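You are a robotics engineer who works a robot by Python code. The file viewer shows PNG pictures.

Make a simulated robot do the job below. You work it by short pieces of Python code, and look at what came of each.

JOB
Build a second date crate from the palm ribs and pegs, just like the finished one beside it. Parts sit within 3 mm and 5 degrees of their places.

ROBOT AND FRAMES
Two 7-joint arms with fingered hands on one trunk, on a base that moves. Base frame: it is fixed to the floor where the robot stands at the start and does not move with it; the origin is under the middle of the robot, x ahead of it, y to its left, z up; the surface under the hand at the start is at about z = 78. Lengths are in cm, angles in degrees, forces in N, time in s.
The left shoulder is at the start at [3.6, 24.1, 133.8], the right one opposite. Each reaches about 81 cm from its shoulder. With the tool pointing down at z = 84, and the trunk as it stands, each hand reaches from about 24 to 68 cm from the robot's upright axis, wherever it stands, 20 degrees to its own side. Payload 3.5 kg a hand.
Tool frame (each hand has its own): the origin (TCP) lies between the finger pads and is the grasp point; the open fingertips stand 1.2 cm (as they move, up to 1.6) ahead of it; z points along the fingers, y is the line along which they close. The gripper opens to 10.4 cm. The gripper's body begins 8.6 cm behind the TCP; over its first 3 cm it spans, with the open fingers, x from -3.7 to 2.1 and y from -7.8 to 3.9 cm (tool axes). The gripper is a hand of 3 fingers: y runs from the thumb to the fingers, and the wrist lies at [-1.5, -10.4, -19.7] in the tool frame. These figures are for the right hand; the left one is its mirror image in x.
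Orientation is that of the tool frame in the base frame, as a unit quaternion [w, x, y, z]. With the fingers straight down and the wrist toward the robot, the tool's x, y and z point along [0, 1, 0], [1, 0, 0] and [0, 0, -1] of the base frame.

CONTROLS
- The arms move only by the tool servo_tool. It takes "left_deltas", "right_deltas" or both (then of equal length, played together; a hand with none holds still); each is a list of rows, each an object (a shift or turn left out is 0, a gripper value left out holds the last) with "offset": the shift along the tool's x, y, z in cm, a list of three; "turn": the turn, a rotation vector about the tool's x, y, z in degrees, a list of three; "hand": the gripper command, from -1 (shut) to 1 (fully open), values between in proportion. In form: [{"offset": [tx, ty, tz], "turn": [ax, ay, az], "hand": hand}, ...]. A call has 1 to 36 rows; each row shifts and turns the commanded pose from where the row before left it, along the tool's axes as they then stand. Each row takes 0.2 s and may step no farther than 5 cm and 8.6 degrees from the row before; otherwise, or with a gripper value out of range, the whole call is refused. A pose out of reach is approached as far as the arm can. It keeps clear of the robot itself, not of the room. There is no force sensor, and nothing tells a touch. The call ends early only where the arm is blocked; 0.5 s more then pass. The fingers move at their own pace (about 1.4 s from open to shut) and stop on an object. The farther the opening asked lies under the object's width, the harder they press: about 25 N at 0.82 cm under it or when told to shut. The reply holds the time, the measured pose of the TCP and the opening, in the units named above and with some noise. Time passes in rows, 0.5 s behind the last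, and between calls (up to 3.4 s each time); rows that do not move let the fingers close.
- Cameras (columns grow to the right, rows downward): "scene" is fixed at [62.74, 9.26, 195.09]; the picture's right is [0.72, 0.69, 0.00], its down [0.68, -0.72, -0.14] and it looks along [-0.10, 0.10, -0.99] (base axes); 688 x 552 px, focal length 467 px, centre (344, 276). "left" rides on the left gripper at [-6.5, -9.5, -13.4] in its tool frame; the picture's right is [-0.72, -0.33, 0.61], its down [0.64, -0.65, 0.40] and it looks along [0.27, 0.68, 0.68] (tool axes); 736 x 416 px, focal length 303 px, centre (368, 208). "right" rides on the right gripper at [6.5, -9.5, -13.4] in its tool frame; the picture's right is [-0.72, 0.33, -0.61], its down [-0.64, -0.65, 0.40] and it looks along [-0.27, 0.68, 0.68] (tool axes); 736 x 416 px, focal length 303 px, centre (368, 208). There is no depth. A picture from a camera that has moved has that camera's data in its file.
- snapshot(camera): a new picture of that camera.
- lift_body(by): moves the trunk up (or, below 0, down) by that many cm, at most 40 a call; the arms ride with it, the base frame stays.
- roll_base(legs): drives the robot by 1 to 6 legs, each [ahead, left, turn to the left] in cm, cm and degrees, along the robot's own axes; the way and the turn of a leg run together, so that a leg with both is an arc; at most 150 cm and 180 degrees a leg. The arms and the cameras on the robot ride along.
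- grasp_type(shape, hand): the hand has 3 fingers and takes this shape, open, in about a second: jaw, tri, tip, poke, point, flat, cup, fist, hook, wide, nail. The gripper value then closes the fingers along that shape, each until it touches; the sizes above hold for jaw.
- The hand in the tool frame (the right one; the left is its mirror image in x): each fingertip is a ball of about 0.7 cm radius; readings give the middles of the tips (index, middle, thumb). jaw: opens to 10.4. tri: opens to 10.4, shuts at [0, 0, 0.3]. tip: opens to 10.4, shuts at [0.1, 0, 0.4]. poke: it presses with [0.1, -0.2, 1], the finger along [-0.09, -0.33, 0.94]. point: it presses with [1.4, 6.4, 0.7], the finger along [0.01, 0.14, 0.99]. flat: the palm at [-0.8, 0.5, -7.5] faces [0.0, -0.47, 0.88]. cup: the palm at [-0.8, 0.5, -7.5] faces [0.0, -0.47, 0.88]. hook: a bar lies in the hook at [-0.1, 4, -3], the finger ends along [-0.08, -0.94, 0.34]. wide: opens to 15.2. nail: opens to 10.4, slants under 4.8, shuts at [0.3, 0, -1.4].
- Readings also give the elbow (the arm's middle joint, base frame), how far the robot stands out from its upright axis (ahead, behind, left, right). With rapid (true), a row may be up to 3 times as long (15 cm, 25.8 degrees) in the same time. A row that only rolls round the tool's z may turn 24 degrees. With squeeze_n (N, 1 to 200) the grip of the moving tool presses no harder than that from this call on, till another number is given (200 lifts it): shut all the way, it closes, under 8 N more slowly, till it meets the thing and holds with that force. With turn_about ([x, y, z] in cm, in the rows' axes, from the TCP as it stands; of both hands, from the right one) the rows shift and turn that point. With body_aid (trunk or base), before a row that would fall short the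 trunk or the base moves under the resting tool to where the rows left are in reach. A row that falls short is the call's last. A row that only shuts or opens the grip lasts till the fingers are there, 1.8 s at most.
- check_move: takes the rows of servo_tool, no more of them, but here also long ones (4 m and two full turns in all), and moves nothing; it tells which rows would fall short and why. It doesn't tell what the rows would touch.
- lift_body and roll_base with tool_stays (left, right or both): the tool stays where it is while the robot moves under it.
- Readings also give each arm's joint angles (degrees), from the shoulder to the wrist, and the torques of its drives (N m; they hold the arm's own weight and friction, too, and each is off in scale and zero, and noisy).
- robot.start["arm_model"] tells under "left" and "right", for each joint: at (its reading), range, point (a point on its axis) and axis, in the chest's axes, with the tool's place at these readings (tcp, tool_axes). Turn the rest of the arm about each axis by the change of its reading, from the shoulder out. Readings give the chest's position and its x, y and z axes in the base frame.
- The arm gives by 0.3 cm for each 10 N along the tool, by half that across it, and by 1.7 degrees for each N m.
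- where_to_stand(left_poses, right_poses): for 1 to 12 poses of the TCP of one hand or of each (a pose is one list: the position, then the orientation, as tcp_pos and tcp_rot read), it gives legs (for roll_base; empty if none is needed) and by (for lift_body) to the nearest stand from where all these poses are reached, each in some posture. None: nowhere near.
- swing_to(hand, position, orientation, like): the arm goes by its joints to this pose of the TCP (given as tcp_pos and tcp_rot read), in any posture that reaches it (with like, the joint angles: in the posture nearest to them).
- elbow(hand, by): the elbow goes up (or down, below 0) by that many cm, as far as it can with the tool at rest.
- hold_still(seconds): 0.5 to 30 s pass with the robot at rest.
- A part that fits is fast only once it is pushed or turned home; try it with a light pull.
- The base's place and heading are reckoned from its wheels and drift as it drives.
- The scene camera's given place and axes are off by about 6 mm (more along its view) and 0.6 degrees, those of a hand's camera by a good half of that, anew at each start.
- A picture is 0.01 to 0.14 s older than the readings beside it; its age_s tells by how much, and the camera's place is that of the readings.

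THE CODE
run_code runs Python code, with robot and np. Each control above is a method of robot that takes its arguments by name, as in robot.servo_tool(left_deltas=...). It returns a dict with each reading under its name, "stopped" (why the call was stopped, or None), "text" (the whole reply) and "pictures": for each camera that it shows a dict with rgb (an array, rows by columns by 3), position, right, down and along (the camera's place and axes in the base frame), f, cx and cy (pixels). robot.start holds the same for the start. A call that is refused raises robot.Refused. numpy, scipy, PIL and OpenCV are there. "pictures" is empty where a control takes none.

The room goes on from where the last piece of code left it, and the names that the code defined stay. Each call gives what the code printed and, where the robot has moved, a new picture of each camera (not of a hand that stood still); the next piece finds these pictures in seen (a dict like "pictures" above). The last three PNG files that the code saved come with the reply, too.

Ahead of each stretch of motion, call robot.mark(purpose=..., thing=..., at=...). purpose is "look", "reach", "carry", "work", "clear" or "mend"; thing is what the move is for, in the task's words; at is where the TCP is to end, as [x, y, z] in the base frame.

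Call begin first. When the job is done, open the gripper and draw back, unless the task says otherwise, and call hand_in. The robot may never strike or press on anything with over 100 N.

Request:
begin()

```text
The code runs in /workdir/runs/start0.
time_s: 0.0
left_tcp_pos: [38.49, 13.83, 107.23]
left_tcp_rot: [-0.001, 0.707, 0.708, 0.0]
left_finger_gap: 10.37
left_shape: jaw
left_fingertips: [[-0.61, 5.88, 0.29], [1.12, 5.91, 0.46], [0.08, -5.88, 0.18]]
left_joint angles: [15.4, 1.2, -21.8, 136.6, -8.5, -113.3, 17.1]
left_joint torques: [5.58, -1.67, 0.64, 3.76, -0.29, 0.71, 0.05]
left_elbow: [13.06, 23.42, 105.06]
right_tcp_pos: [42.99, -19.65, 104.33]
right_tcp_rot: [0.0, 0.707, 0.707, 0.0]
right_finger_gap: 10.36
right_shape: jaw
right_fingertips: [[0.62, 5.79, 0.24], [-1.07, 5.92, 0.36], [0.0, -5.93, 0.22]]
right_joint angles: [15.0, 6.6, -10.4, 128.0, 1.6, -102.6, 12.5]
right_joint torques: [7.55, 0.07, 0.76, 4.45, -0.07, 0.53, 0.09]
right_elbow: [12.81, -27.04, 104.75]
trunk travel left (down, up): [-43.3, 32.1]
robot x, y, heading: [0.09, -0.22, -0.0]
stands out: [50.6, 24.0, 30.0, 32.4]
chest position: [1.68, 0.05, 133.88]
chest axes: [[0.999, 0.0, -0.0457], [0.0, 1.0, 0.0], [0.0457, 0.0, 0.999]]
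at 0 s; pictures: scene, right, left
```

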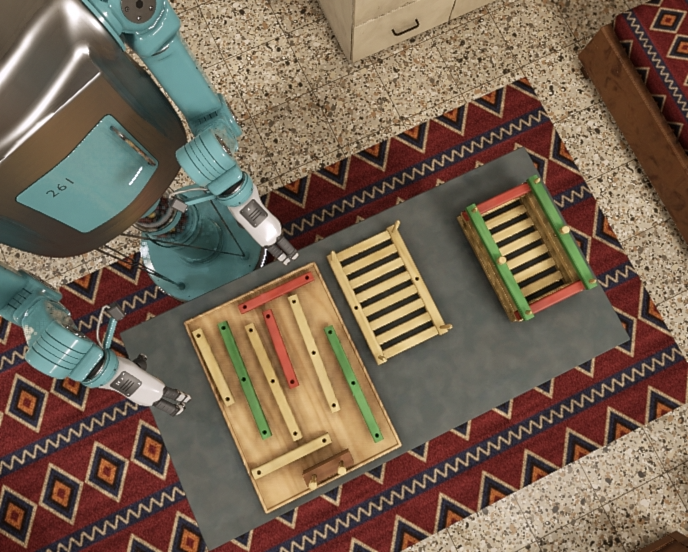

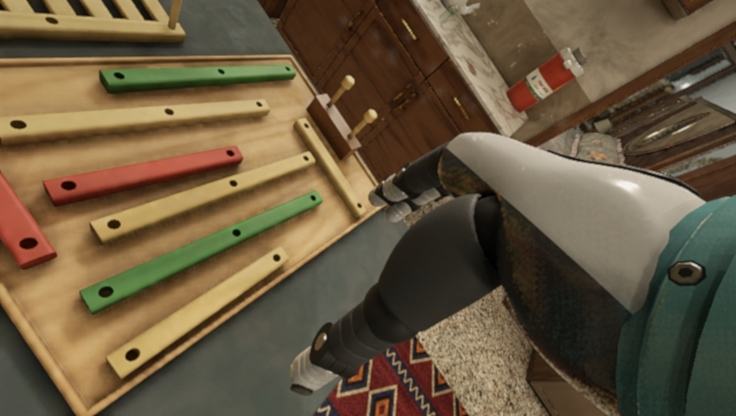

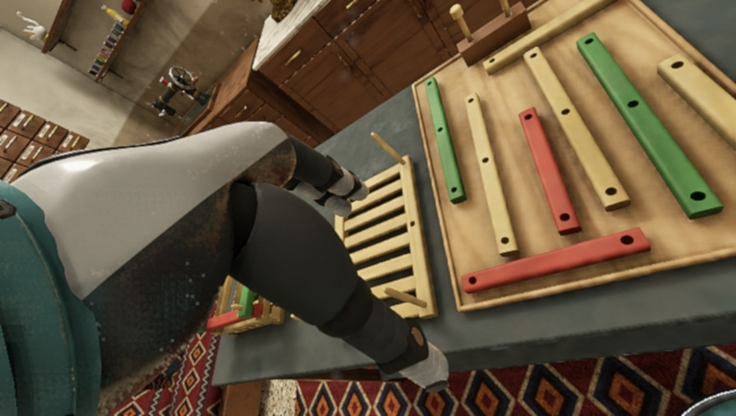

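```python
import numpy as np, cv2
from PIL import Image
S=robot.start
print(S.keys())
for k,v in S['pictures'].items():
    print(k,{a:(b if a!='rgb' else b.shape) for a,b in v.items()})
print(S['arm_model'])
def crop(img,x0,y0,x1,y1,s,name):
    im=Image.fromarray(img[y0:y1,x0:x1]).resize(((x1-x0)*s,(y1-y0)*s),Image.BICUBIC); im.save(name)
sc=S['pictures']['scene']['rgb']
crop(sc,440,155,620,335,6,'a.png')
crop(sc,310,205,470,375,6,'b.png')
crop(sc,175,250,415,520,4,'c.png')
```

```text
dict_keys(['stopped', 'text', 'time_s', 'left_tcp_pos', 'left_tcp_rot', 'left_finger_gap', 'left_shape', 'left_fingertips', 'left_joint angles', 'left_joint torques', 'left_elbow', 'right_tcp_pos', 'right_tcp_rot', 'right_finger_gap', 'right_shape', 'right_fingertips', 'right_joint angles', 'right_joint torques', 'right_elbow', 'trunk travel left (down, up)', 'robot x, y, heading', 'stands out', 'chest position', 'chest axes', 'pictures', 'arm_model'])
scene {'position': array([ 62.74,   9.26, 195.09]), 'right': array([0.7226, 0.6913, 0.    ]), 'down': array([ 0.6842, -0.7152, -0.1427]), 'along': array([-0.0987,  0.1032, -0.9898]), 'f': 466.6, 'cx': 344.0, 'cy': 276.0, 'age_s': 0.02, 'rgb': (552, 688, 3)}
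right {'position': array([ 33.48, -12.99, 117.73]), 'right': array([ 0.3262, -0.7199,  0.6127]), 'down': array([-0.652 , -0.6406, -0.4056]), 'along': array([ 0.6845, -0.2671, -0.6783]), 'f': 303.3, 'cx': 368.0, 'cy': 208.0, 'age_s': 0.048, 'rgb': (416, 736, 3)}
left {'position': array([ 29.13,   7.17, 120.66]), 'right': array([-0.3258, -0.7196, -0.6133]), 'down': array([-0.6526,  0.6405, -0.4049]), 'along': array([ 0.6841,  0.2683, -0.6782]), 'f': 303.3, 'cx': 368.0, 'cy': 208.0, 'age_s': 0.029, 'rgb': (416, 736, 3)}
{'left': {'at': [15.37, 1.17, -21.84, 136.57, -8.49, -113.28, 17.13], 'range': [[-66.0, 170.0], [-23.0, 147.0], [-147.0, 147.0], [2.0, 144.0], [-164.0, 164.0], [-115.0, 115.0], [-172.0, 172.0]], 'point': [[2.0, 17.35, 0.0], [2.0, 24.05, 0.0], [4.4, 24.24, -8.72], [12.57, 23.6, -28.39], [18.74, 20.45, -22.1], [26.78, 15.33, -5.74], [30.28, 15.33, -9.97]], 'axis': [[0.0, -1.0, 0.0], [0.9643, 0.0, 0.265], [-0.2649, -0.0204, 0.9641], [-0.3537, -0.928, -0.1168], [-0.4243, 0.2705, -0.8642], [-0.2268, -0.9557, -0.1878], [-0.6376, 0.0, 0.7703]], 'slides': [False, False, False, False, False, False, False], 'tcp': [38.11, 13.82, -24.96], 'tool_axes': [[-0.0001, 1.0, 0.0], [0.999, 0.0001, 0.0456], [0.0456, 0.0, -0.999]]}, 'right': {'at': [15.0, 6.57, -10.35, 127.97, 1.63, -102.59, 12.47], 'range': [[-66.0, 170.0], [-23.0, 147.0], [-147.0, 147.0], [2.0, 144.0], [-164.0, 164.0], [-115.0, 115.0], [-172.0, 172.0]], 'point': [[2.0, -17.35, 0.0], [2.0, -24.05, 0.0], [4.33, -25.09, -8.68], [12.5, -26.99, -28.27], [20.07, -25.05, -23.12], [31.34, -21.06, -8.44], [34.84, -21.05, -12.68]], 'axis': [[0.0, -1.0, 0.0], [-0.9659, 0.0, -0.2588], [0.2571, -0.1144, -0.9596], [0.1445, -0.9773, 0.1552], [0.5951, 0.2111, 0.7754], [0.1669, -0.9763, 0.1377], [0.6375, 0.0003, -0.7704]], 'slides':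 [False, False, False, False, False, False, False], 'tcp': [42.67, -19.54, -27.67], 'tool_axes': [[-0.0005, 1.0, 0.0], [0.999, 0.0005, 0.0455], [0.0455, 0.0, -0.999]]}}
at 0 s; pictures: a.png, b.png, c.png
```

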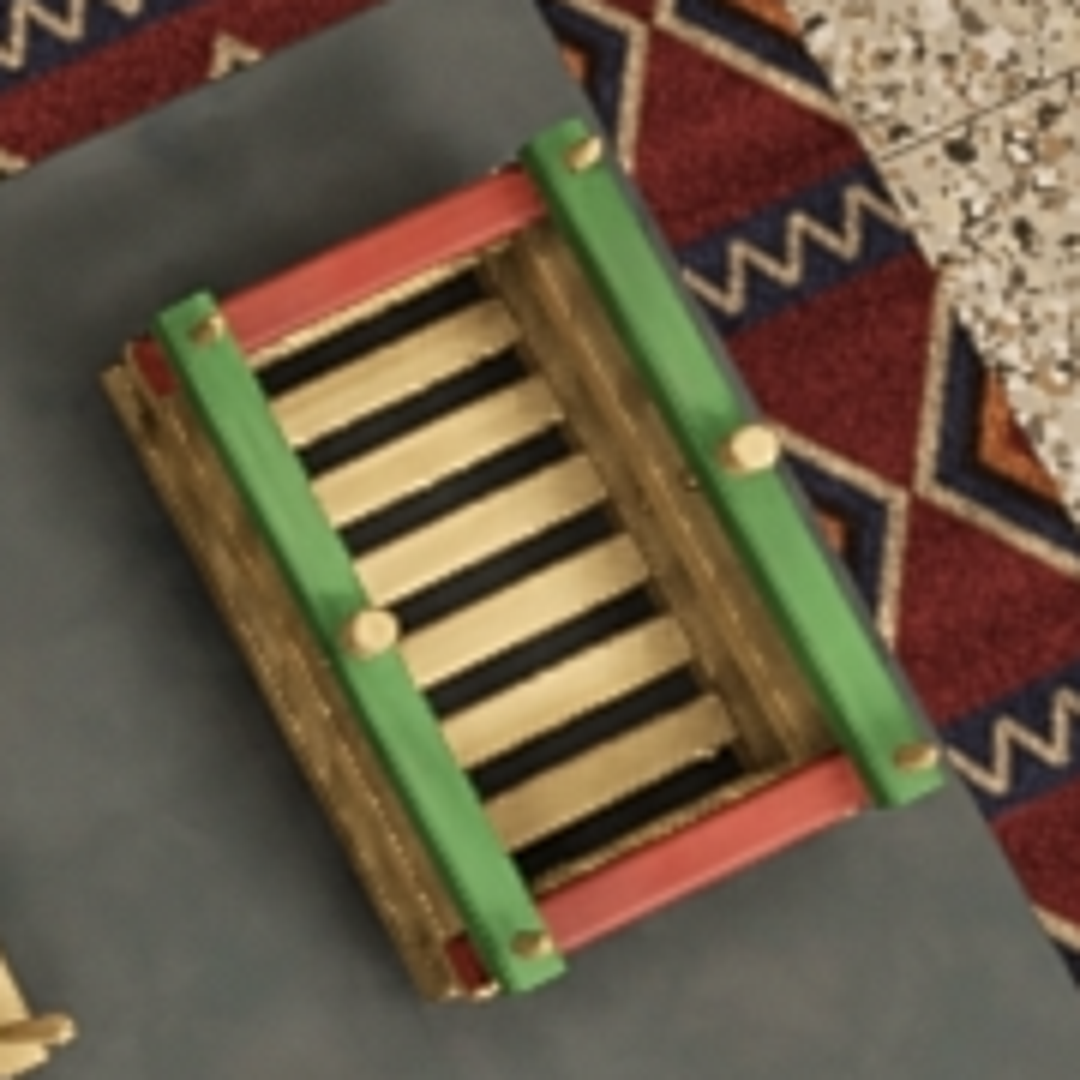

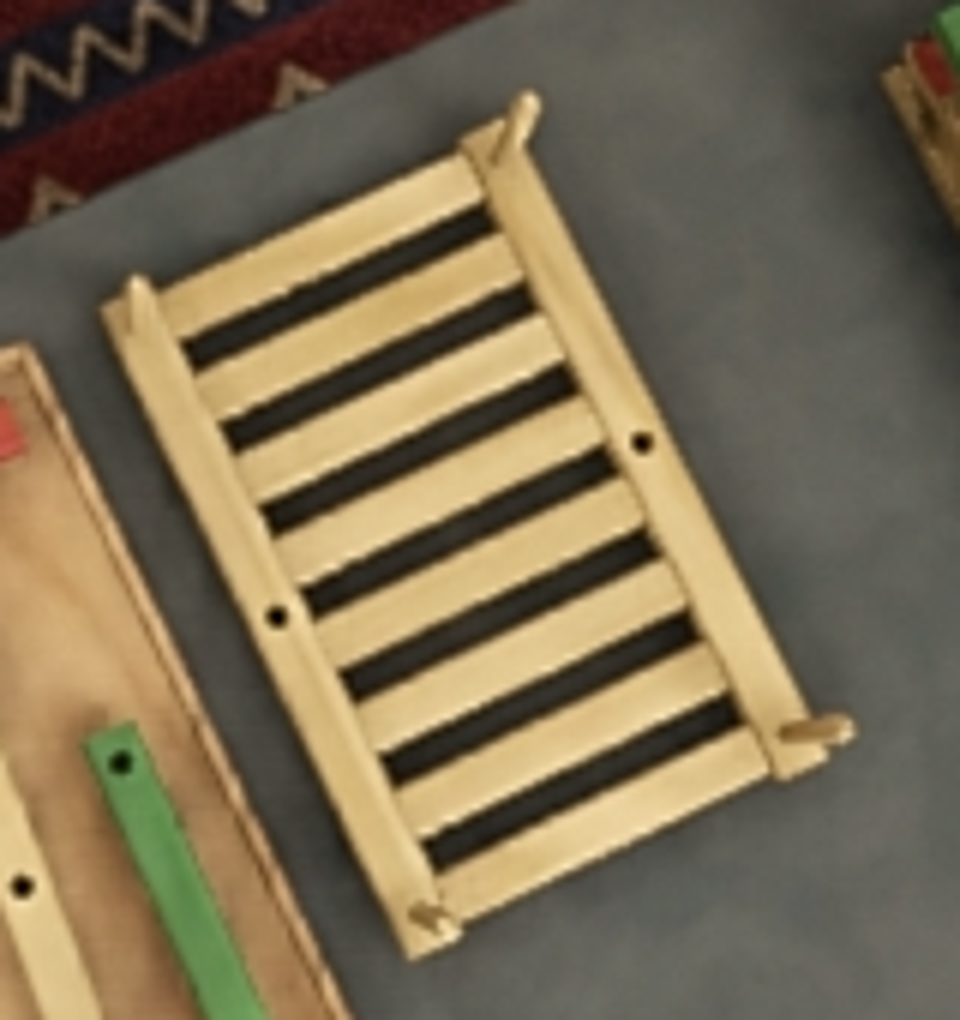

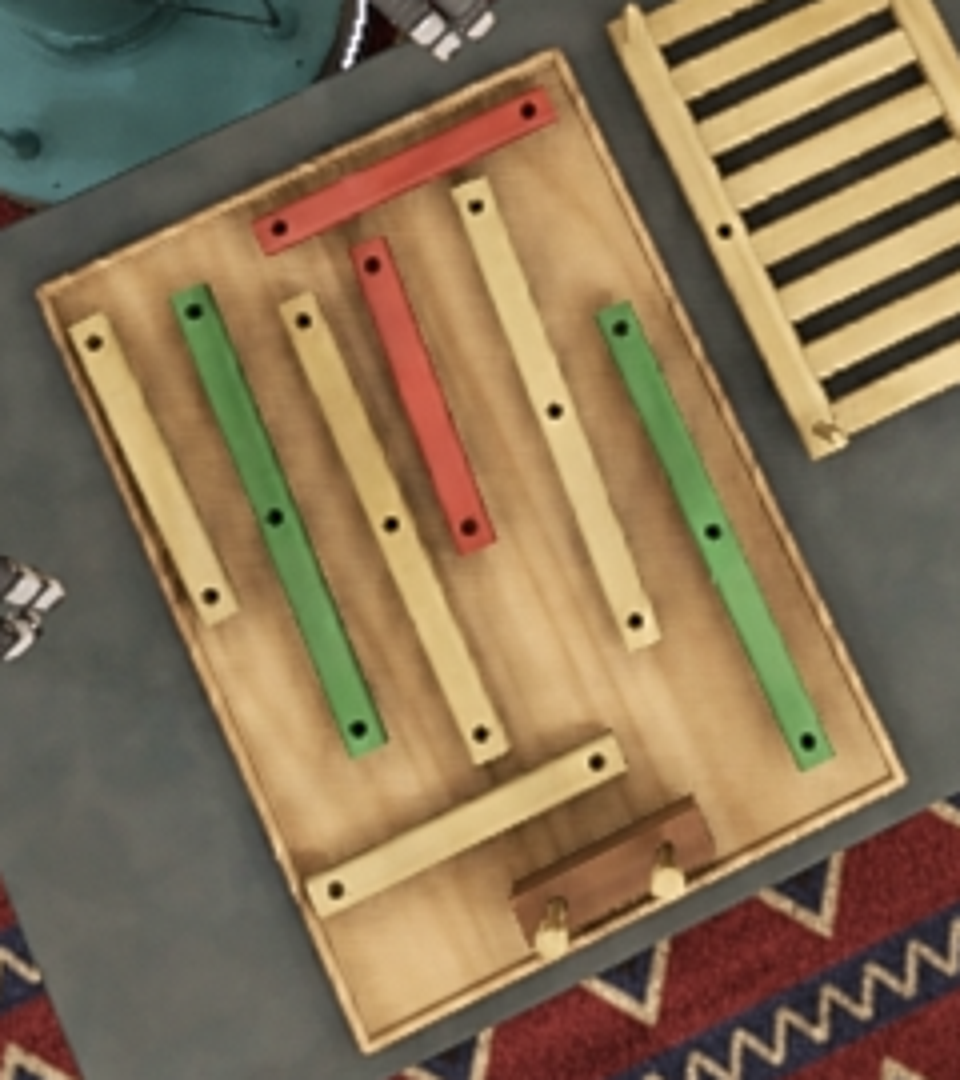

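```python
L=S['pictures']['left']['rgb'];R=S['pictures']['right']['rgb']
crop(L,190,260,310,350,9,'a.png')
crop(L,320,0,736,340,3,'b.png')
crop(R,0,0,420,416,3,'c.png')
```

```text
at 0 s; pictures: a.png, b.png, c.png
```

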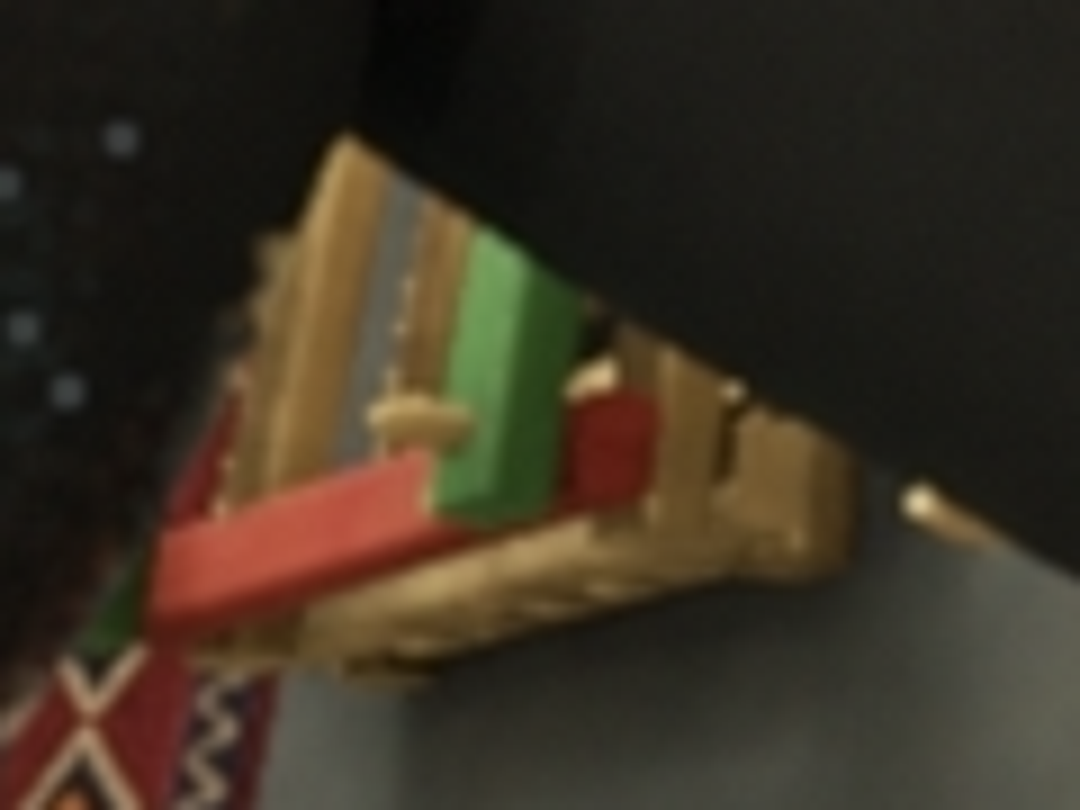

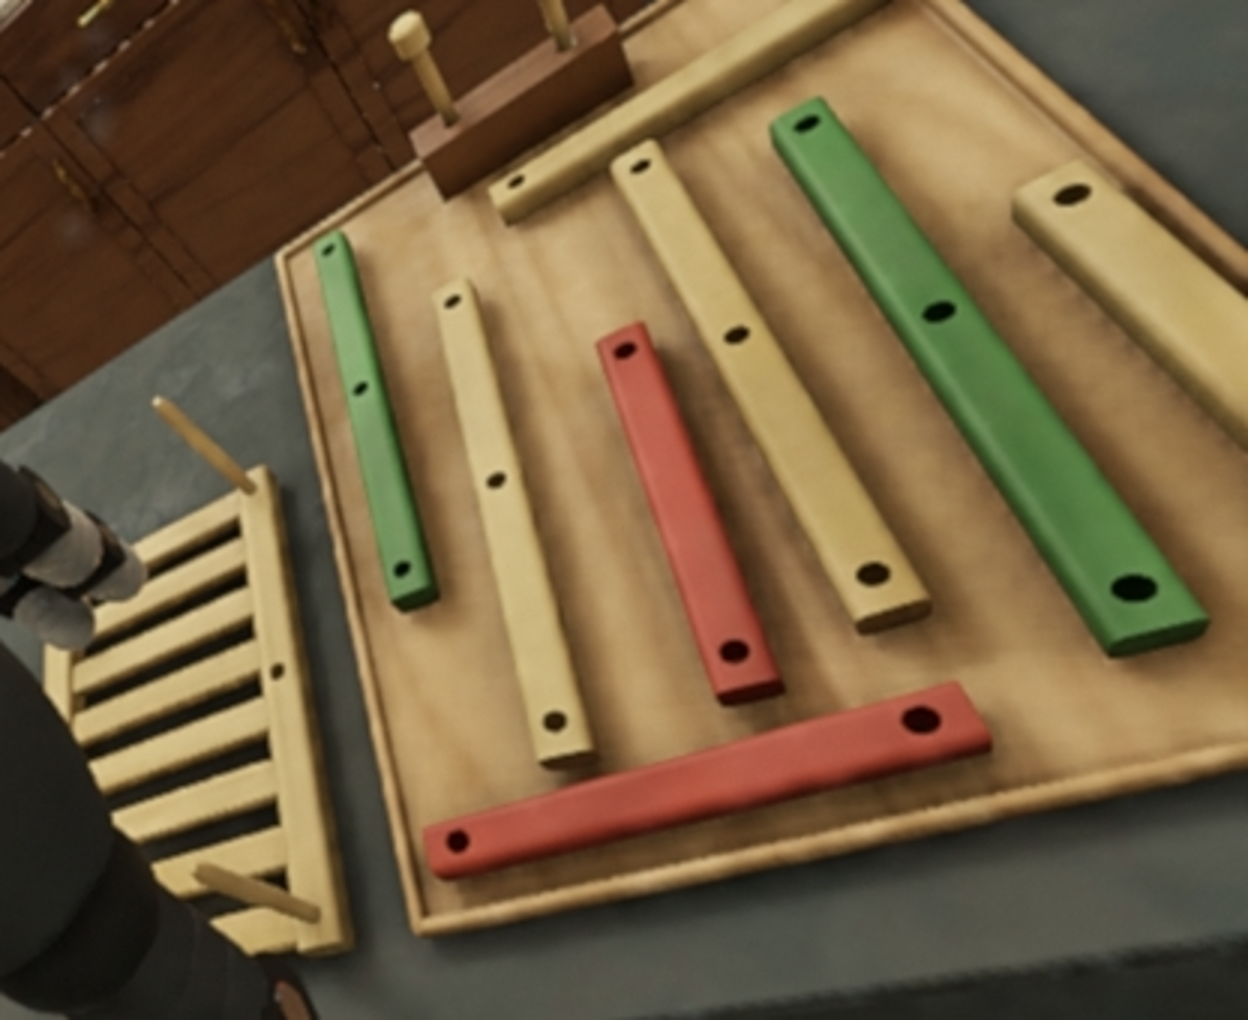

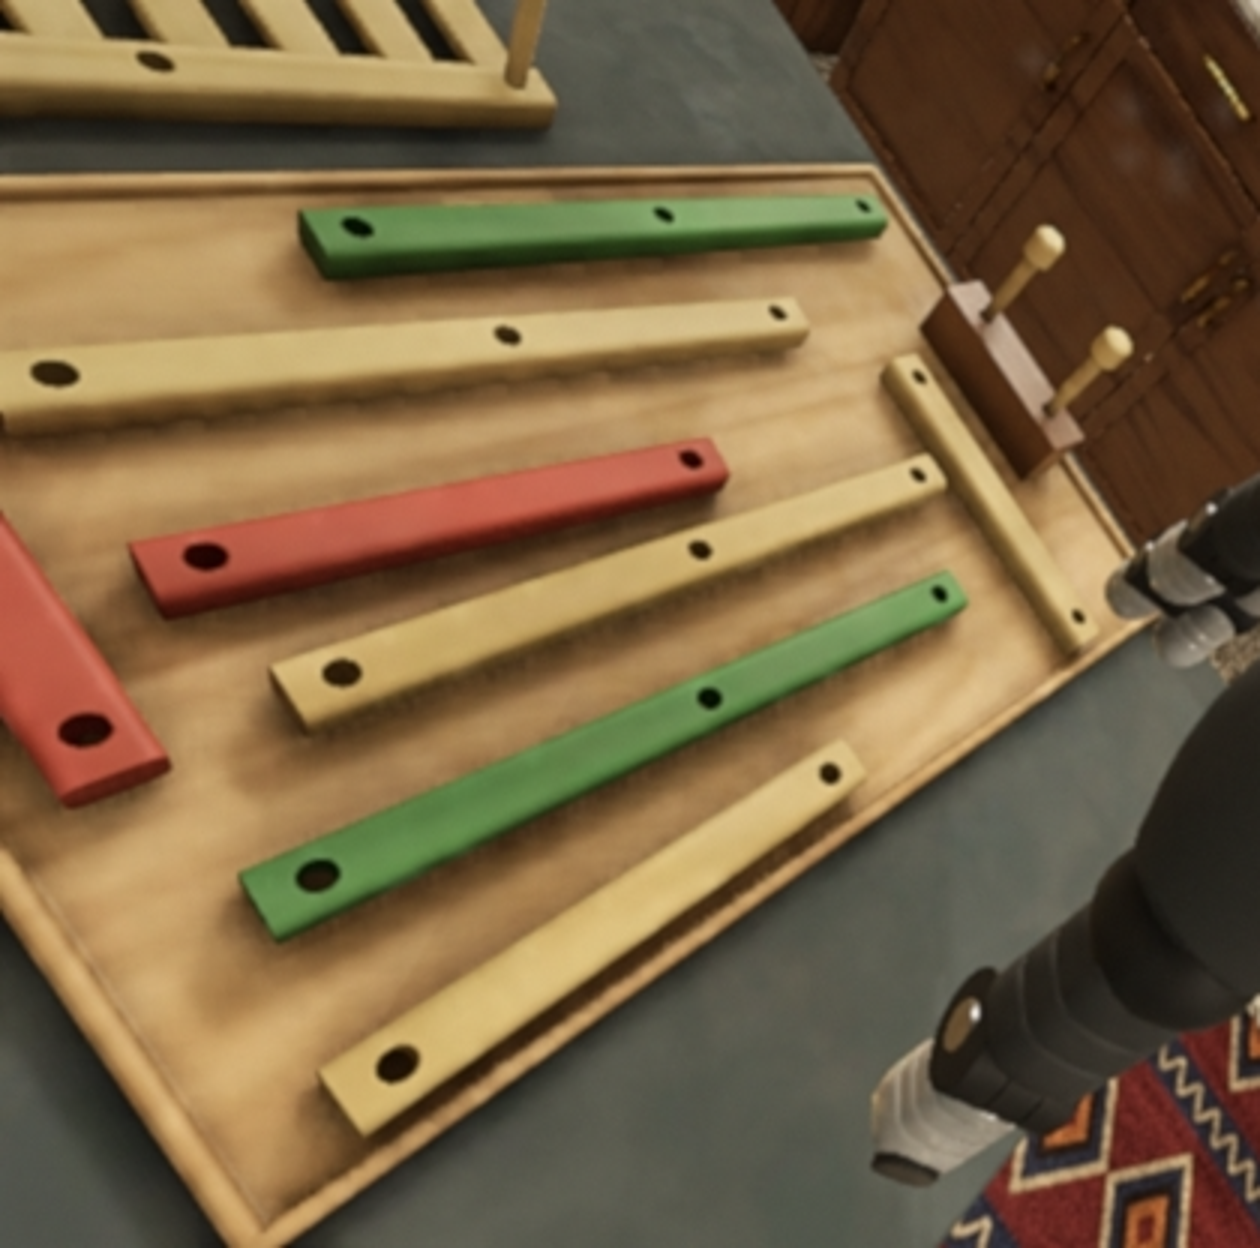

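```python
from scipy.spatial.transform import Rotation as Rot
from scipy.optimize import least_squares
from scipy import ndimage as ndi
np.set_printoptions(precision=2,suppress=True,linewidth=150)
def ray(c,u,v):
    d=c['along']+c['right']*(u-c['cx'])/c['f']+c['down']*(v-c['cy'])/c['f']
    return d/np.linalg.norm(d)
def onz(c,u,v,z):
    d=ray(c,u,v);p=np.array(c['position']);return p+d*(z-p[2])/d[2]
def proj(c,P):
    q=np.array(P)-c['position'];z=q@c['along']
    return np.stack([c['cx']+c['f']*(q@c['right'])/z,c['cy']+c['f']*(q@c['down'])/z],-1)
def tri(obs):
    A=np.zeros((3,3));b=np.zeros(3)
    for c,(u,v) in obs:
        d=ray(c,u,v);M=np.eye(3)-np.outer(d,d);A+=M;b+=M@c['position']
    P=np.linalg.solve(A,b)
    return P,[np.round(proj(c,P)-uv,1) for c,uv in obs]
def hole(img,u,v,r=6):
    g=img.astype(float).max(2)
    for it in range(2):
        x0,y0=int(round(u))-r,int(round(v))-r
        x0=max(x0,0);y0=max(y0,0)
        w=g[y0:y0+2*r+1,x0:x0+2*r+1]
        yy,xx=np.mgrid[y0:y0+w.shape[0],x0:x0+w.shape[1]]
        near=np.hypot(xx-u,yy-v)<=max(2,r*0.4)
        lo=w[near].min();hi=np.percentile(w,70)
        m=np.clip((hi*0.85+lo*0.15-w)/(hi-lo+1e-6)/0.6,0,1)
        lab,n=ndi.label(w<(lo+hi)/2)
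        k=lab[near][np.argmin(w[near])]
        mm=ndi.binary_dilation(lab==k,iterations=1)
        m=m*mm
        u=(m*xx).sum()/m.sum();v=(m*yy).sum()/m.sum()
    return np.array([u,v])
cS,cL,cR=[S['pictures'][k] for k in('scene','left','right')]
def fs(p):return (175+(p[0]+.5)/4-.5,250+(p[1]+.5)/4-.5)
def fl(p):return (320+(p[0]+.5)/3-.5,(p[1]+.5)/3-.5)
def fr(p):return ((p[0]+.5)/3-.5,(p[1]+.5)/3-.5)
H={ # scene,left,right
'Ps1a':((94,343),None,(397,1064)),'Ps1b':((211,596),(1071,194),(829,773)),
'G1a':((194,311),(1133,587),(317,876)),'G1m':((275,517),(938,311),(708,697)),'G1b':((358,729),(806,123),(939,594)),
'Pl1a':((303,320),(872,573),(341,672)),'Pl1m':((391,524),(736,335),(699,549)),'Pl1b':((481,734),(640,166),(917,474)),
'R1a':((372,265),(734,651),(205,556)),'R1b':((469,527),(624,350),(690,459)),
'Pl2a':((476,206),(554,721),(55,373)),'Pl2m':((555,411),(495,480),(507,335)),'Pl2b':((635,621),(452,301),(777,313)),
'G2a':((620,328),(402,569),(357,227)),'G2m':((713,531),(360,388),(663,214)),'G2b':((808,741),(328,249),(863,206)),
'R2a':((279,228),(920,720),(84,730)),'R2b':((528,110),(457,841),None),
'Ps2a':((336,890),None,(1077,617)),'Ps2b':((597,762),(515,181),(919,376)),
'Bm1':((724,231),(277,670),(154,62)),
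}
OB={}
for k,(a,b,c) in H.items():
    o=[]
    o.append((cS,hole(sc,*fs(a),r=4)))
    if b:o.append((cL,hole(L,*fl(b),r=8 if b[1]>500 else 5)))
    if c:o.append((cR,hole(R,*fr(c),r=10 if c[0]<420 else 5)))
    OB[k]=o
    P,e=tri(o);print(k,P,e)
```

```text
Ps1a [ 36.42 -13.37  83.39] [array([-0. ,  0.1]), array([-0.6,  0. ])]
Ps1b [ 51.72 -18.94  82.62] [array([-0.2, -0.4]), array([-1.1,  1.2]), array([ 1.5, -0.1])]
G1a [39.3  -8.14 82.86] [array([-0.3,  0.5]), array([-0.6,  0.2]), array([-1.8,  0. ])]
G1m [ 51.23 -13.24  82.6 ] [array([-0.4, -0.1]), array([-0.7,  1.1]), array([ 1. , -0.5])]
G1b [ 63.26 -18.36  82.36] [array([-0.5, -0.3]), array([-1.1,  2. ]), array([ 1.8, -0.3])]
Pl1a [44.36 -4.12 82.64] [array([-0.5,  0.7]), array([-0.6,  0.8]), array([-1.2, -0.6])]
Pl1m [56.47 -8.91 82.42] [array([-0.6,  0.2]), array([-0.7,  1.5]), array([ 0.9, -0.7])]
Pl1b [ 68.66 -13.74  82.25] [array([-0.6, -0.1]), array([-0.8,  2. ]), array([ 1.5, -0.5])]
R1a [45.01  1.01 82.51] [array([-0.5,  1. ]), array([-0.5,  1.1]), array([-1.9, -0.9])]
R1b [59.91 -5.88 82.33] [array([-0.7,  0.3]), array([-0.6,  1.6]), array([ 0.9, -0.8])]
Pl2a [47.05  7.81 82.27] [array([-0.4,  1.2]), array([-0.5,  1.5]), array([-2.1, -1.2])]
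Pl2m [58.91  2.38 82.23] [array([-0.8,  0.8]), array([-0.7,  1.7]), array([ 0.3, -1. ])]
Pl2b [70.78 -3.05 82.16] [array([-0.9,  0.5]), array([-0.6,  1.9]), array([ 1. , -0.8])]
G2a [58.42  8.57 82.17] [array([-0.6,  1.1]), array([-0.4,  1.6]), array([-0.4, -1.3])]
G2m [70.6   3.78 82.1 ] [array([-0.9,  0.8]), array([-0.6,  1.8]), array([ 0.6, -0.9])]
G2b [82.79 -1.03 82.06] [array([-0.9,  0.5]), array([-0.5,  1.9]), array([ 1.1, -0.7])]
R2a [39.44 -1.25 82.66] [array([-0.3,  1.1]), array([-0.5,  0.8]), array([-3.4, -0.4])]
R2b [45.21 14.17 82.58] [array([-0.6,  1. ]), array([-1.7,  1.7])]
Ps2a [ 68.84 -25.57  81.8 ] [array([ 0.5, -0.5]), array([0.7, 0.4])]
Ps2b [ 74.66 -10.27  82.17] [array([-0.7,  0.1]), array([-0.6,  2. ]), array([ 1.3, -0.6])]
Bm1 [58.96 17.15 81.48] [array([-0.5,  1.4]), array([-0.5,  1.7]), array([-1. , -1.5])]
at 0 s; pictures: none, as the robot has not moved
```

```python
def corr(c,p):
    # p: shift(3) and rotvec deg(3), both in camera axes (right,down,along)
    M=np.stack([c['right'],c['down'],c['along']],1)
    U,_,Vt=np.linalg.svd(M);M=U@Vt
    M2=M@Rot.from_rotvec(np.radians(p[3:6])).as_matrix()
    d=dict(c);d['position']=np.array(c['position'])+M@p[:3];d['right'],d['down'],d['along']=M2.T
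    return d
keys=list(OB)
P0=np.array([tri(OB[k])[0] for k in keys])
cid={id(cS):0,id(cL):1,id(cR):2}
def res(x):
    cp=x[:18].reshape(3,6);zt,Ll,Ls=x[18:21];P=x[21:].reshape(-1,3)
    cs=[corr(c,p) for c,p in zip((cS,cL,cR),cp)]
    r=[cp[0,:3]/[.5,.5,1.0],cp[0,3:]/.5,cp[1:,:3].ravel()/.3,cp[1:,3:].ravel()/.3]
    D=dict(zip(keys,P))
    for k in keys:
        for c,uv in OB[k]: r.append((proj(cs[cid[id(c)]],D[k])-uv)/0.25)
        if k[0]!='B': r.append([(D[k][2]-zt)/0.03])
    for n in('G1','G2','Pl1','Pl2'):
        r.append([(np.linalg.norm(D[n+'a']-D[n+'b'])-Ll)/0.02])
    for n in('R1','R2','Ps1','Ps2'):
        r.append([(np.linalg.norm(D[n+'a']-D[n+'b'])-Ls)/0.02])
    return np.concatenate(r)
sol=least_squares(res,np.r_[np.zeros(18),82.3,26,16.4,P0.ravel()],loss='soft_l1')
x=sol.x;cp=x[:18].reshape(3,6);print(cp,x[18:21],np.sqrt(np.mean(res(x)**2)))
D=dict(zip(keys,x[21:].reshape(-1,3)))
cS2,cL2,cR2=[corr(c,p) for c,p in zip((cS,cL,cR),cp)]
for k in keys:print(k,D[k],[np.round(proj((cS2,cL2,cR2)[cid[id(c)]],D[k])-uv,1) for c,uv in OB[k]])
for n in('G1','G2','Pl1','Pl2'):print(n,D[n+'m']-(D[n+'a']+D[n+'b'])/2)
crop(L,330,110,470,330,5,'a.png')
crop(L,420,0,560,90,8,'b.png')
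crop(R,280,50,400,180,8,'c.png')
```

```text
[[-0.03  0.14  0.36 -0.2   0.19  0.1 ]
 [-0.02  0.21  0.25 -0.17 -0.12  0.1 ]
 [ 0.32  0.03 -0.17 -0.04 -0.01 -0.06]] [81.5  26.41 16.64] 0.2134444229298579
Ps1a [ 36.56 -13.66  81.5 ] [array([ 0. , -0.1]), array([0., 0.])]
Ps1b [ 52.24 -19.25  81.5 ] [array([ 0., -0.]), array([-0., -0.]), array([-0.1,  0. ])]
G1a [39.58 -8.24 81.5 ] [array([-0.1,  0.1]), array([-0.,  0.]), array([ 0., -0.])]
G1m [ 51.75 -13.41  81.5 ] [array([ 0., -0.]), array([ 0.1, -0. ]), array([-0. , -0.1])]
G1b [ 63.88 -18.58  81.5 ] [array([ 0., -0.]), array([-0.1,  0.1]), array([0.1, 0.1])]
Pl1a [44.74 -4.1  81.5 ] [array([-0. ,  0.1]), array([-0., -0.]), array([-0., -0.])]
Pl1m [57.02 -8.97 81.5 ] [array([-0.,  0.]), array([ 0., -0.]), array([-0. , -0.1])]
Pl1b [ 69.29 -13.85  81.5 ] [array([ 0., -0.]), array([ 0., -0.]), array([-0.,  0.])]
R1a [45.38  1.13 81.5 ] [array([0.1, 0. ]), array([ 0., -0.]), array([-0., -0.])]
R1b [60.48 -5.88 81.5 ] [array([ 0., -0.]), array([ 0., -0.]), array([ 0. , -0.1])]
Pl2a [47.4   8.03 81.5 ] [array([-0. , -0.1]), array([-0., -0.]), array([0., 0.])]
Pl2m [59.41  2.49 81.5 ] [array([-0.1, -0. ]), array([-0.1,  0.1]), array([0.1, 0. ])]
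Pl2b [71.39 -3.02 81.5 ] [array([-0.1,  0.1]), array([-0.,  0.]), array([-0., -0.])]
G2a [58.89  8.76 81.5 ] [array([0.1, 0. ]), array([ 0.1, -0. ]), array([-0., -0.])]
G2m [71.18  3.88 81.5 ] [array([-0.1,  0.1]), array([-0., -0.]), array([-0., -0.])]
G2b [83.44 -0.98 81.5 ] [array([0.1, 0. ]), array([-0.,  0.]), array([0., 0.])]
R2a [39.71 -1.17 81.5 ] [array([0. , 0.1]), array([-0.,  0.]), array([-0.,  0.])]
R2b [45.61 14.4  81.5 ] [array([-0.,  0.]), array([-0.,  0.])]
Ps2a [ 69.32 -25.85  81.5 ] [array([-0.,  0.]), array([0., 0.])]
Ps2b [ 75.31 -10.32  81.5 ] [array([ 0.1, -0. ]), array([ 0., -0.]), array([-0., -0.])]
Bm1 [59.38 17.4  80.93] [array([ 0.1, -0. ]), array([ 0., -0.]), array([-0., -0.])]
G1 [ 0.02 -0.   -0.01]
G2 [ 0.01 -0.01 -0.  ]
Pl1 [ 0.01  0.   -0.  ]
Pl2 [ 0.02 -0.01  0.  ]
at 0 s; pictures: a.png, b.png, c.png
```

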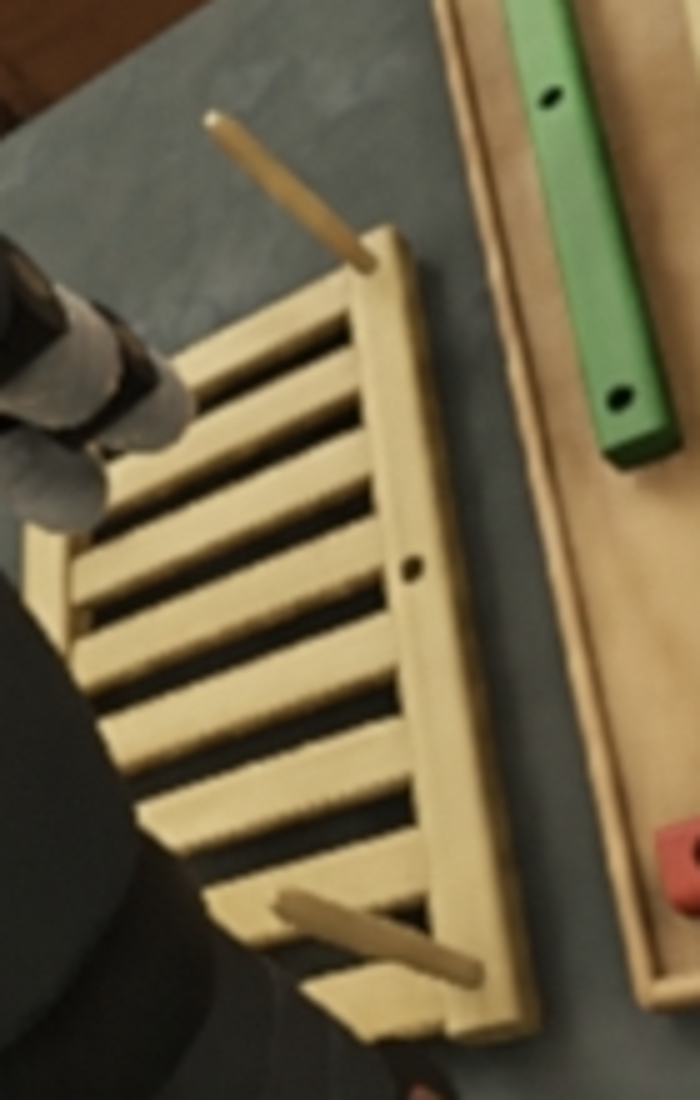

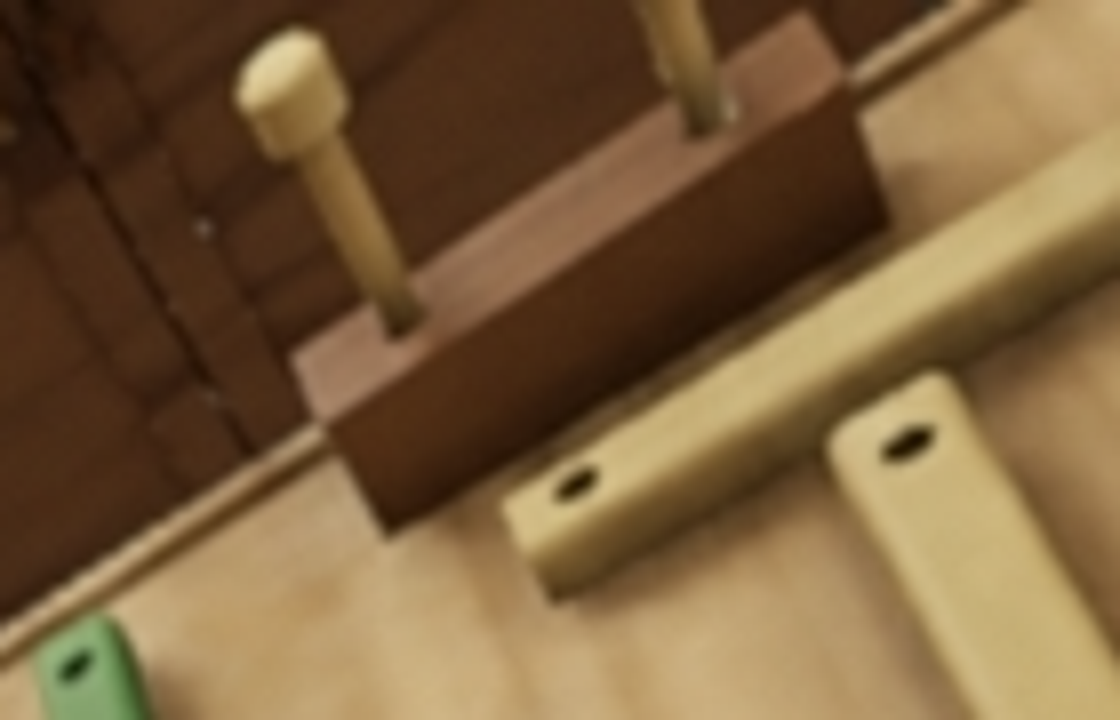

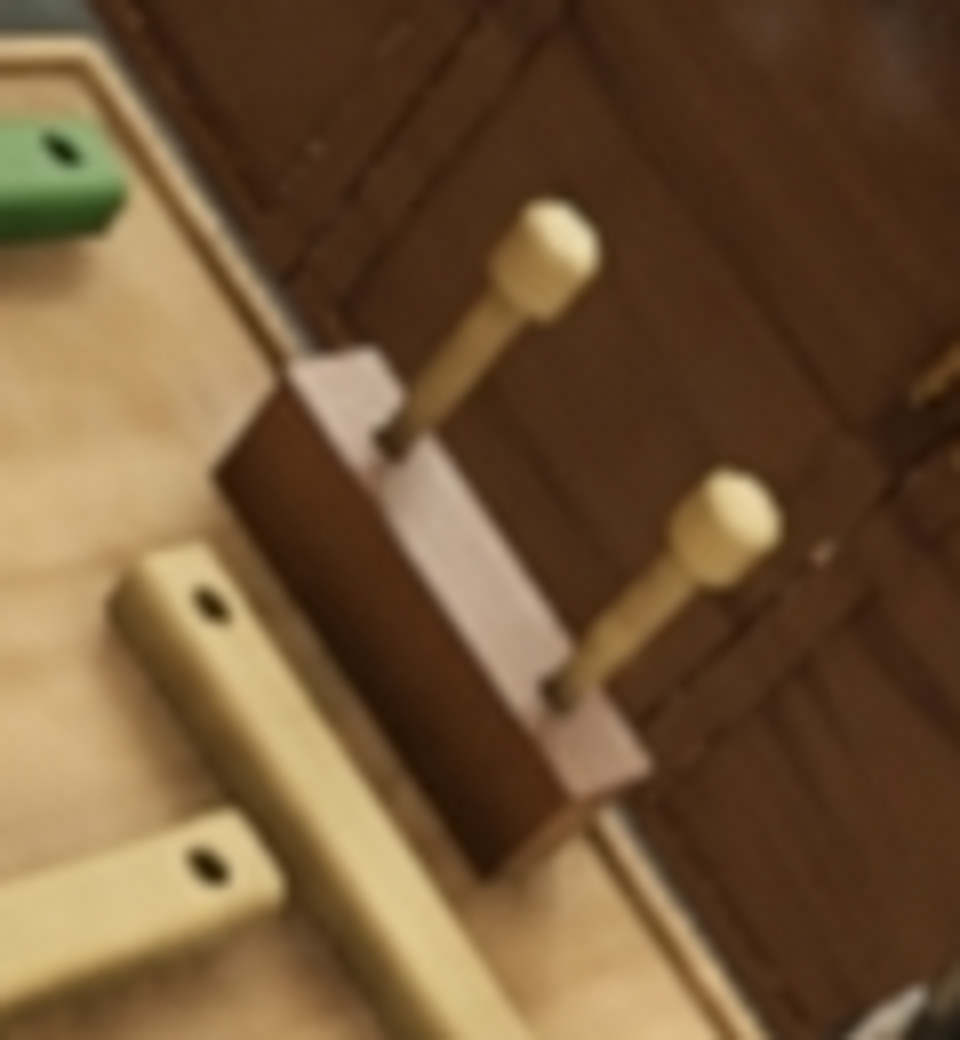

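```python
def f_(x0,y0,s):return lambda u,v:np.array((x0+(u+.5)/s-.5,y0+(v+.5)/s-.5))
La=f_(330,110,5);Lb=f_(420,0,8);Rc=f_(280,50,8);Sb=f_(310,205,6);Sc=f_(175,250,4);Sa=f_(440,155,6);R3=f_(0,0,3);L3=f_(320,0,3)
T={
'post far right tip':[(cL2,La(212,118)),(cS2,Sb(447,933))],
'post far right foot':[(cL2,La(366,266)),(cS2,Sb(420,913)),(cR2,R3(515,80))],
'post near right tip':[(cL2,La(280,902)),(cS2,Sb(138,286))],
'post near right foot':[(cL2,La(472,972)),(cS2,Sb(136,328))],
'peg1 top':[(cL2,Lb(280,62)),(cR2,Rc(562,232)),(cS2,Sc(668,881))],
'peg2 top':[(cR2,Rc(742,502)),(cS2,Sc(551,942))],
'peg1 foot':[(cL2,Lb(404,322)),(cR2,Rc(392,442)),(cS2,Sc(665,850))],
'peg2 foot':[(cL2,Lb(708,120)),(cR2,Rc(560,695)),(cS2,Sc(557,908))],
'block low c1':[(cL2,Lb(390,538)),(cR2,Rc(215,472))],
'block low c2':[(cL2,Lb(890,225)),(cR2,Rc(487,882))],
'block top c1':[(cL2,Lb(328,422)),(cR2,Rc(290,370))],
'block top c2':[(cL2,Lb(848,72)),(cR2,Rc(577,797))],
'tray far left':[(cL2,L3(280,257)),(cR2,R3(873,170)),(cS2,Sc(902,779))],
'tray near left':[(cL2,L3(420,928)),(cS2,Sc(557,53))],
'tray near right':[(cR2,R3(262,1238)),(cS2,Sc(42,293))],
}
for k,o in T.items():print(k,*tri(o))
for n,uv in dict(tnl=(524,148),tnr=(122,333),tfl=(629,340),tfr=(208,548)).items():print(n,onz(cS2,*uv,79))
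for n,uv in dict(bm2=Sb(641,441),nl=Sb(500,152),fl=Sb(788,735)).items():print(n,onz(cS2,*uv,80.93))
for n,uv in dict(nl=Sb(527,102),fl=Sb(843,727)).items():print(n,onz(cS2,*uv,90))
# model crate
for z in (86,88,90):
  pts=[onz(cS2,*Sa(*p),z) for p in((203,330),(581,158),(910,757),(527,943))]
  print(z,np.array(pts),np.linalg.norm(pts[0]-pts[3]),np.linalg.norm(pts[0]-pts[1]))
```

```text
post far right tip [72.17 12.65 90.37] [array([ 0.3, -0.3]), array([ 0.2, -0.3])]
post far right foot [71.71 12.72 81.  ] [array([ 0.1, -0.2]), array([0.1, 0. ]), array([-0.4, -0.1])]
post near right tip [47.17 22.26 90.04] [array([ 0.1, -0.2]), array([ 0. , -0.1])]
post near right foot [47.   22.04 81.02] [array([ 0.1, -0.1]), array([ 0., -0.])]
peg1 top [ 81.28 -10.68  90.48] [array([-0.7,  0.6]), array([-0.1, -0. ]), array([-0.5,  0.4])]
peg2 top [ 78.94 -17.04  90.45] [array([0.1, 0.1]), array([ 0.1, -0.1])]
peg1 foot [ 81.25 -10.73  83.61] [array([ 0. , -0.3]), array([-0.2,  0.1]), array([ 0.1, -0. ])]
peg2 foot [ 79.01 -17.24  83.42] [array([ 0.1, -0.4]), array([-0.1,  0.2]), array([ 0.2, -0.1])]
block low c1 [80.9  -8.12 79.67] [array([-0.3, -0.3]), array([-0.2,  0.3])]
block low c2 [ 76.97 -18.95  79.48] [array([-0.2, -0.2]), array([-0.2,  0.2])]
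block top c1 [80.72 -8.11 83.47] [array([-0.1, -0.1]), array([-0.1,  0.1])]
block top c2 [ 76.6  -18.88  83.56] [array([-0., -0.]), array([-0.,  0.])]
tray far left [89.26  1.11 79.88] [array([-0.1, -0.1]), array([-0.3, -0. ]), array([-0.1,  0.2])]
tray near left [44.14 18.34 79.69] [array([-0.,  0.]), array([-0.,  0.])]
tray near right [ 31.99 -13.97  80.76] [array([-0.8,  0.2]), array([-0. ,  0.2])]
tnl [62.53 78.02 79.  ]
tnr [ 22.06 -26.69  79.  ]
tfl [113.55  58.1   79.  ]
tfr [ 72.85 -46.48  79.  ]
bm2 [65.25 32.94 80.93]
nl [52.81 37.86 80.93]
fl [77.64 28.18 80.93]
nl [53.02 37.74 90.  ]
fl [77.74 28.3  90.  ]
86 [[63.86 53.62 86.  ]
 [70.18 69.55 86.  ]
 [95.36 59.82 86.  ]
 [89.21 43.89 86.  ]] 27.15144498461087 17.146637641992584
88 [[63.84 52.8  88.  ]
 [70.05 68.44 88.  ]
 [94.76 58.89 88.  ]
 [88.72 43.25 88.  ]] 26.651938859874512 16.83119032323423
90 [[63.82 51.98 90.  ]
 [69.91 67.33 90.  ]
 [94.16 57.95 90.  ]
 [88.23 42.61 90.  ]] 26.15243273513814 16.51574300447588
at 0 s; pictures: none, as the robot has not moved
```

```python
def Rdown(yaw,tilt=0):
    # tool y points along heading yaw (deg); tilt>0 leans the fingers toward +y
    a=np.radians(yaw);y=np.array([np.cos(a),np.sin(a),0]);z=np.array([0,0,-1.]);x=np.cross(y,z)
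    return np.stack([x,y,z],1)@Rot.from_rotvec([-np.radians(tilt),0,0]).as_matrix()
def quat(M):
    q=Rot.from_matrix(M).as_quat();return [q[3],q[0],q[1],q[2]]
def qM(q):return Rot.from_quat([q[1],q[2],q[3],q[0]]).as_matrix()
def pose(p,M):return [float(a) for a in list(p)+quat(M)]
print(Rdown(0),Rdown(0,30))
picks={}
for n in('Ps1','Ps2','Pl1','Pl2','R1','R2','G1','G2'):
    a,b=D[n+'a'],D[n+'b'];c=(a+b)/2;d=b-a;ang=np.degrees(np.arctan2(d[1],d[0]))
    yaw=ang+90 if ang<20 else ang-90
    picks[n]=(c+[0,0,-.9],yaw);print(n,c,yaw)
places={'sn':([50.1,30,82],-21),'sf':([74.7,20.4,82],-21),'lr':([59.4,17.4,84],69),'ll':([65.3,32.9,84],69)}
allp=[pose(p,Rdown(y)) for p,y in picks.values()]+[pose(p,Rdown(y)) for p,y in places.values()]
print(robot.where_to_stand(right_poses=allp))
pp=[pose([81.25,-10.7,89.6],Rdown(-21)),pose([79,-17.1,89.6],Rdown(-21))]
print(robot.where_to_stand(right_poses=[allp[i] for i in(0,1,5,7,8,9,10,11)]+pp+[pose([65.3,32.9,101],Rdown(-21)),pose([50.1,30,94],Rdown(-21))]))
print(robot.where_to_stand(right_poses=pp))
```

```text
[[ 0.  1.  0.]
 [ 1.  0.  0.]
 [ 0.  0. -1.]] [[ 0.    0.87  0.5 ]
 [ 1.    0.    0.  ]
 [ 0.    0.5  -0.87]]
Ps1 [ 44.4  -16.46  81.5 ] 70.39050321192559
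Ps2 [ 72.32 -18.09  81.5 ] -21.101384860374637
Pl1 [57.02 -8.98 81.5 ] 68.33111749235454
Pl2 [59.4  2.5 81.5] 65.28208422239923
R1 [52.93 -2.37 81.5 ] 65.0781208537777
R2 [42.66  6.61 81.5 ] -20.739373648821896
G1 [ 51.73 -13.41  81.5 ] 66.961150546439
G2 [71.17  3.89 81.5 ] 68.34342932514937
{'stopped': None, 'text': 'legs: [[7.5, 7.5, 0.0], [0.0, 0.0, 60.0]]\nby: -10.0', 'legs': [[7.5, 7.5, 0.0], [0.0, 0.0, 60.0]], 'by': -10.0, 'pictures': {}}
{'stopped': None, 'text': 'legs: [[7.5, 7.5, 0.0], [0.0, 0.0, 60.0]]\nby: 0.0', 'legs': [[7.5, 7.5, 0.0], [0.0, 0.0, 60.0]], 'by': 0.0, 'pictures': {}}
{'stopped': None, 'text': 'legs: [[7.5, 7.5, 0.0], [0.0, 0.0, 15.0]]\nby: -30.0', 'legs': [[7.5, 7.5, 0.0], [0.0, 0.0, 15.0]], 'by': -30.0, 'pictures': {}}
at 0 s; pictures: scene
```

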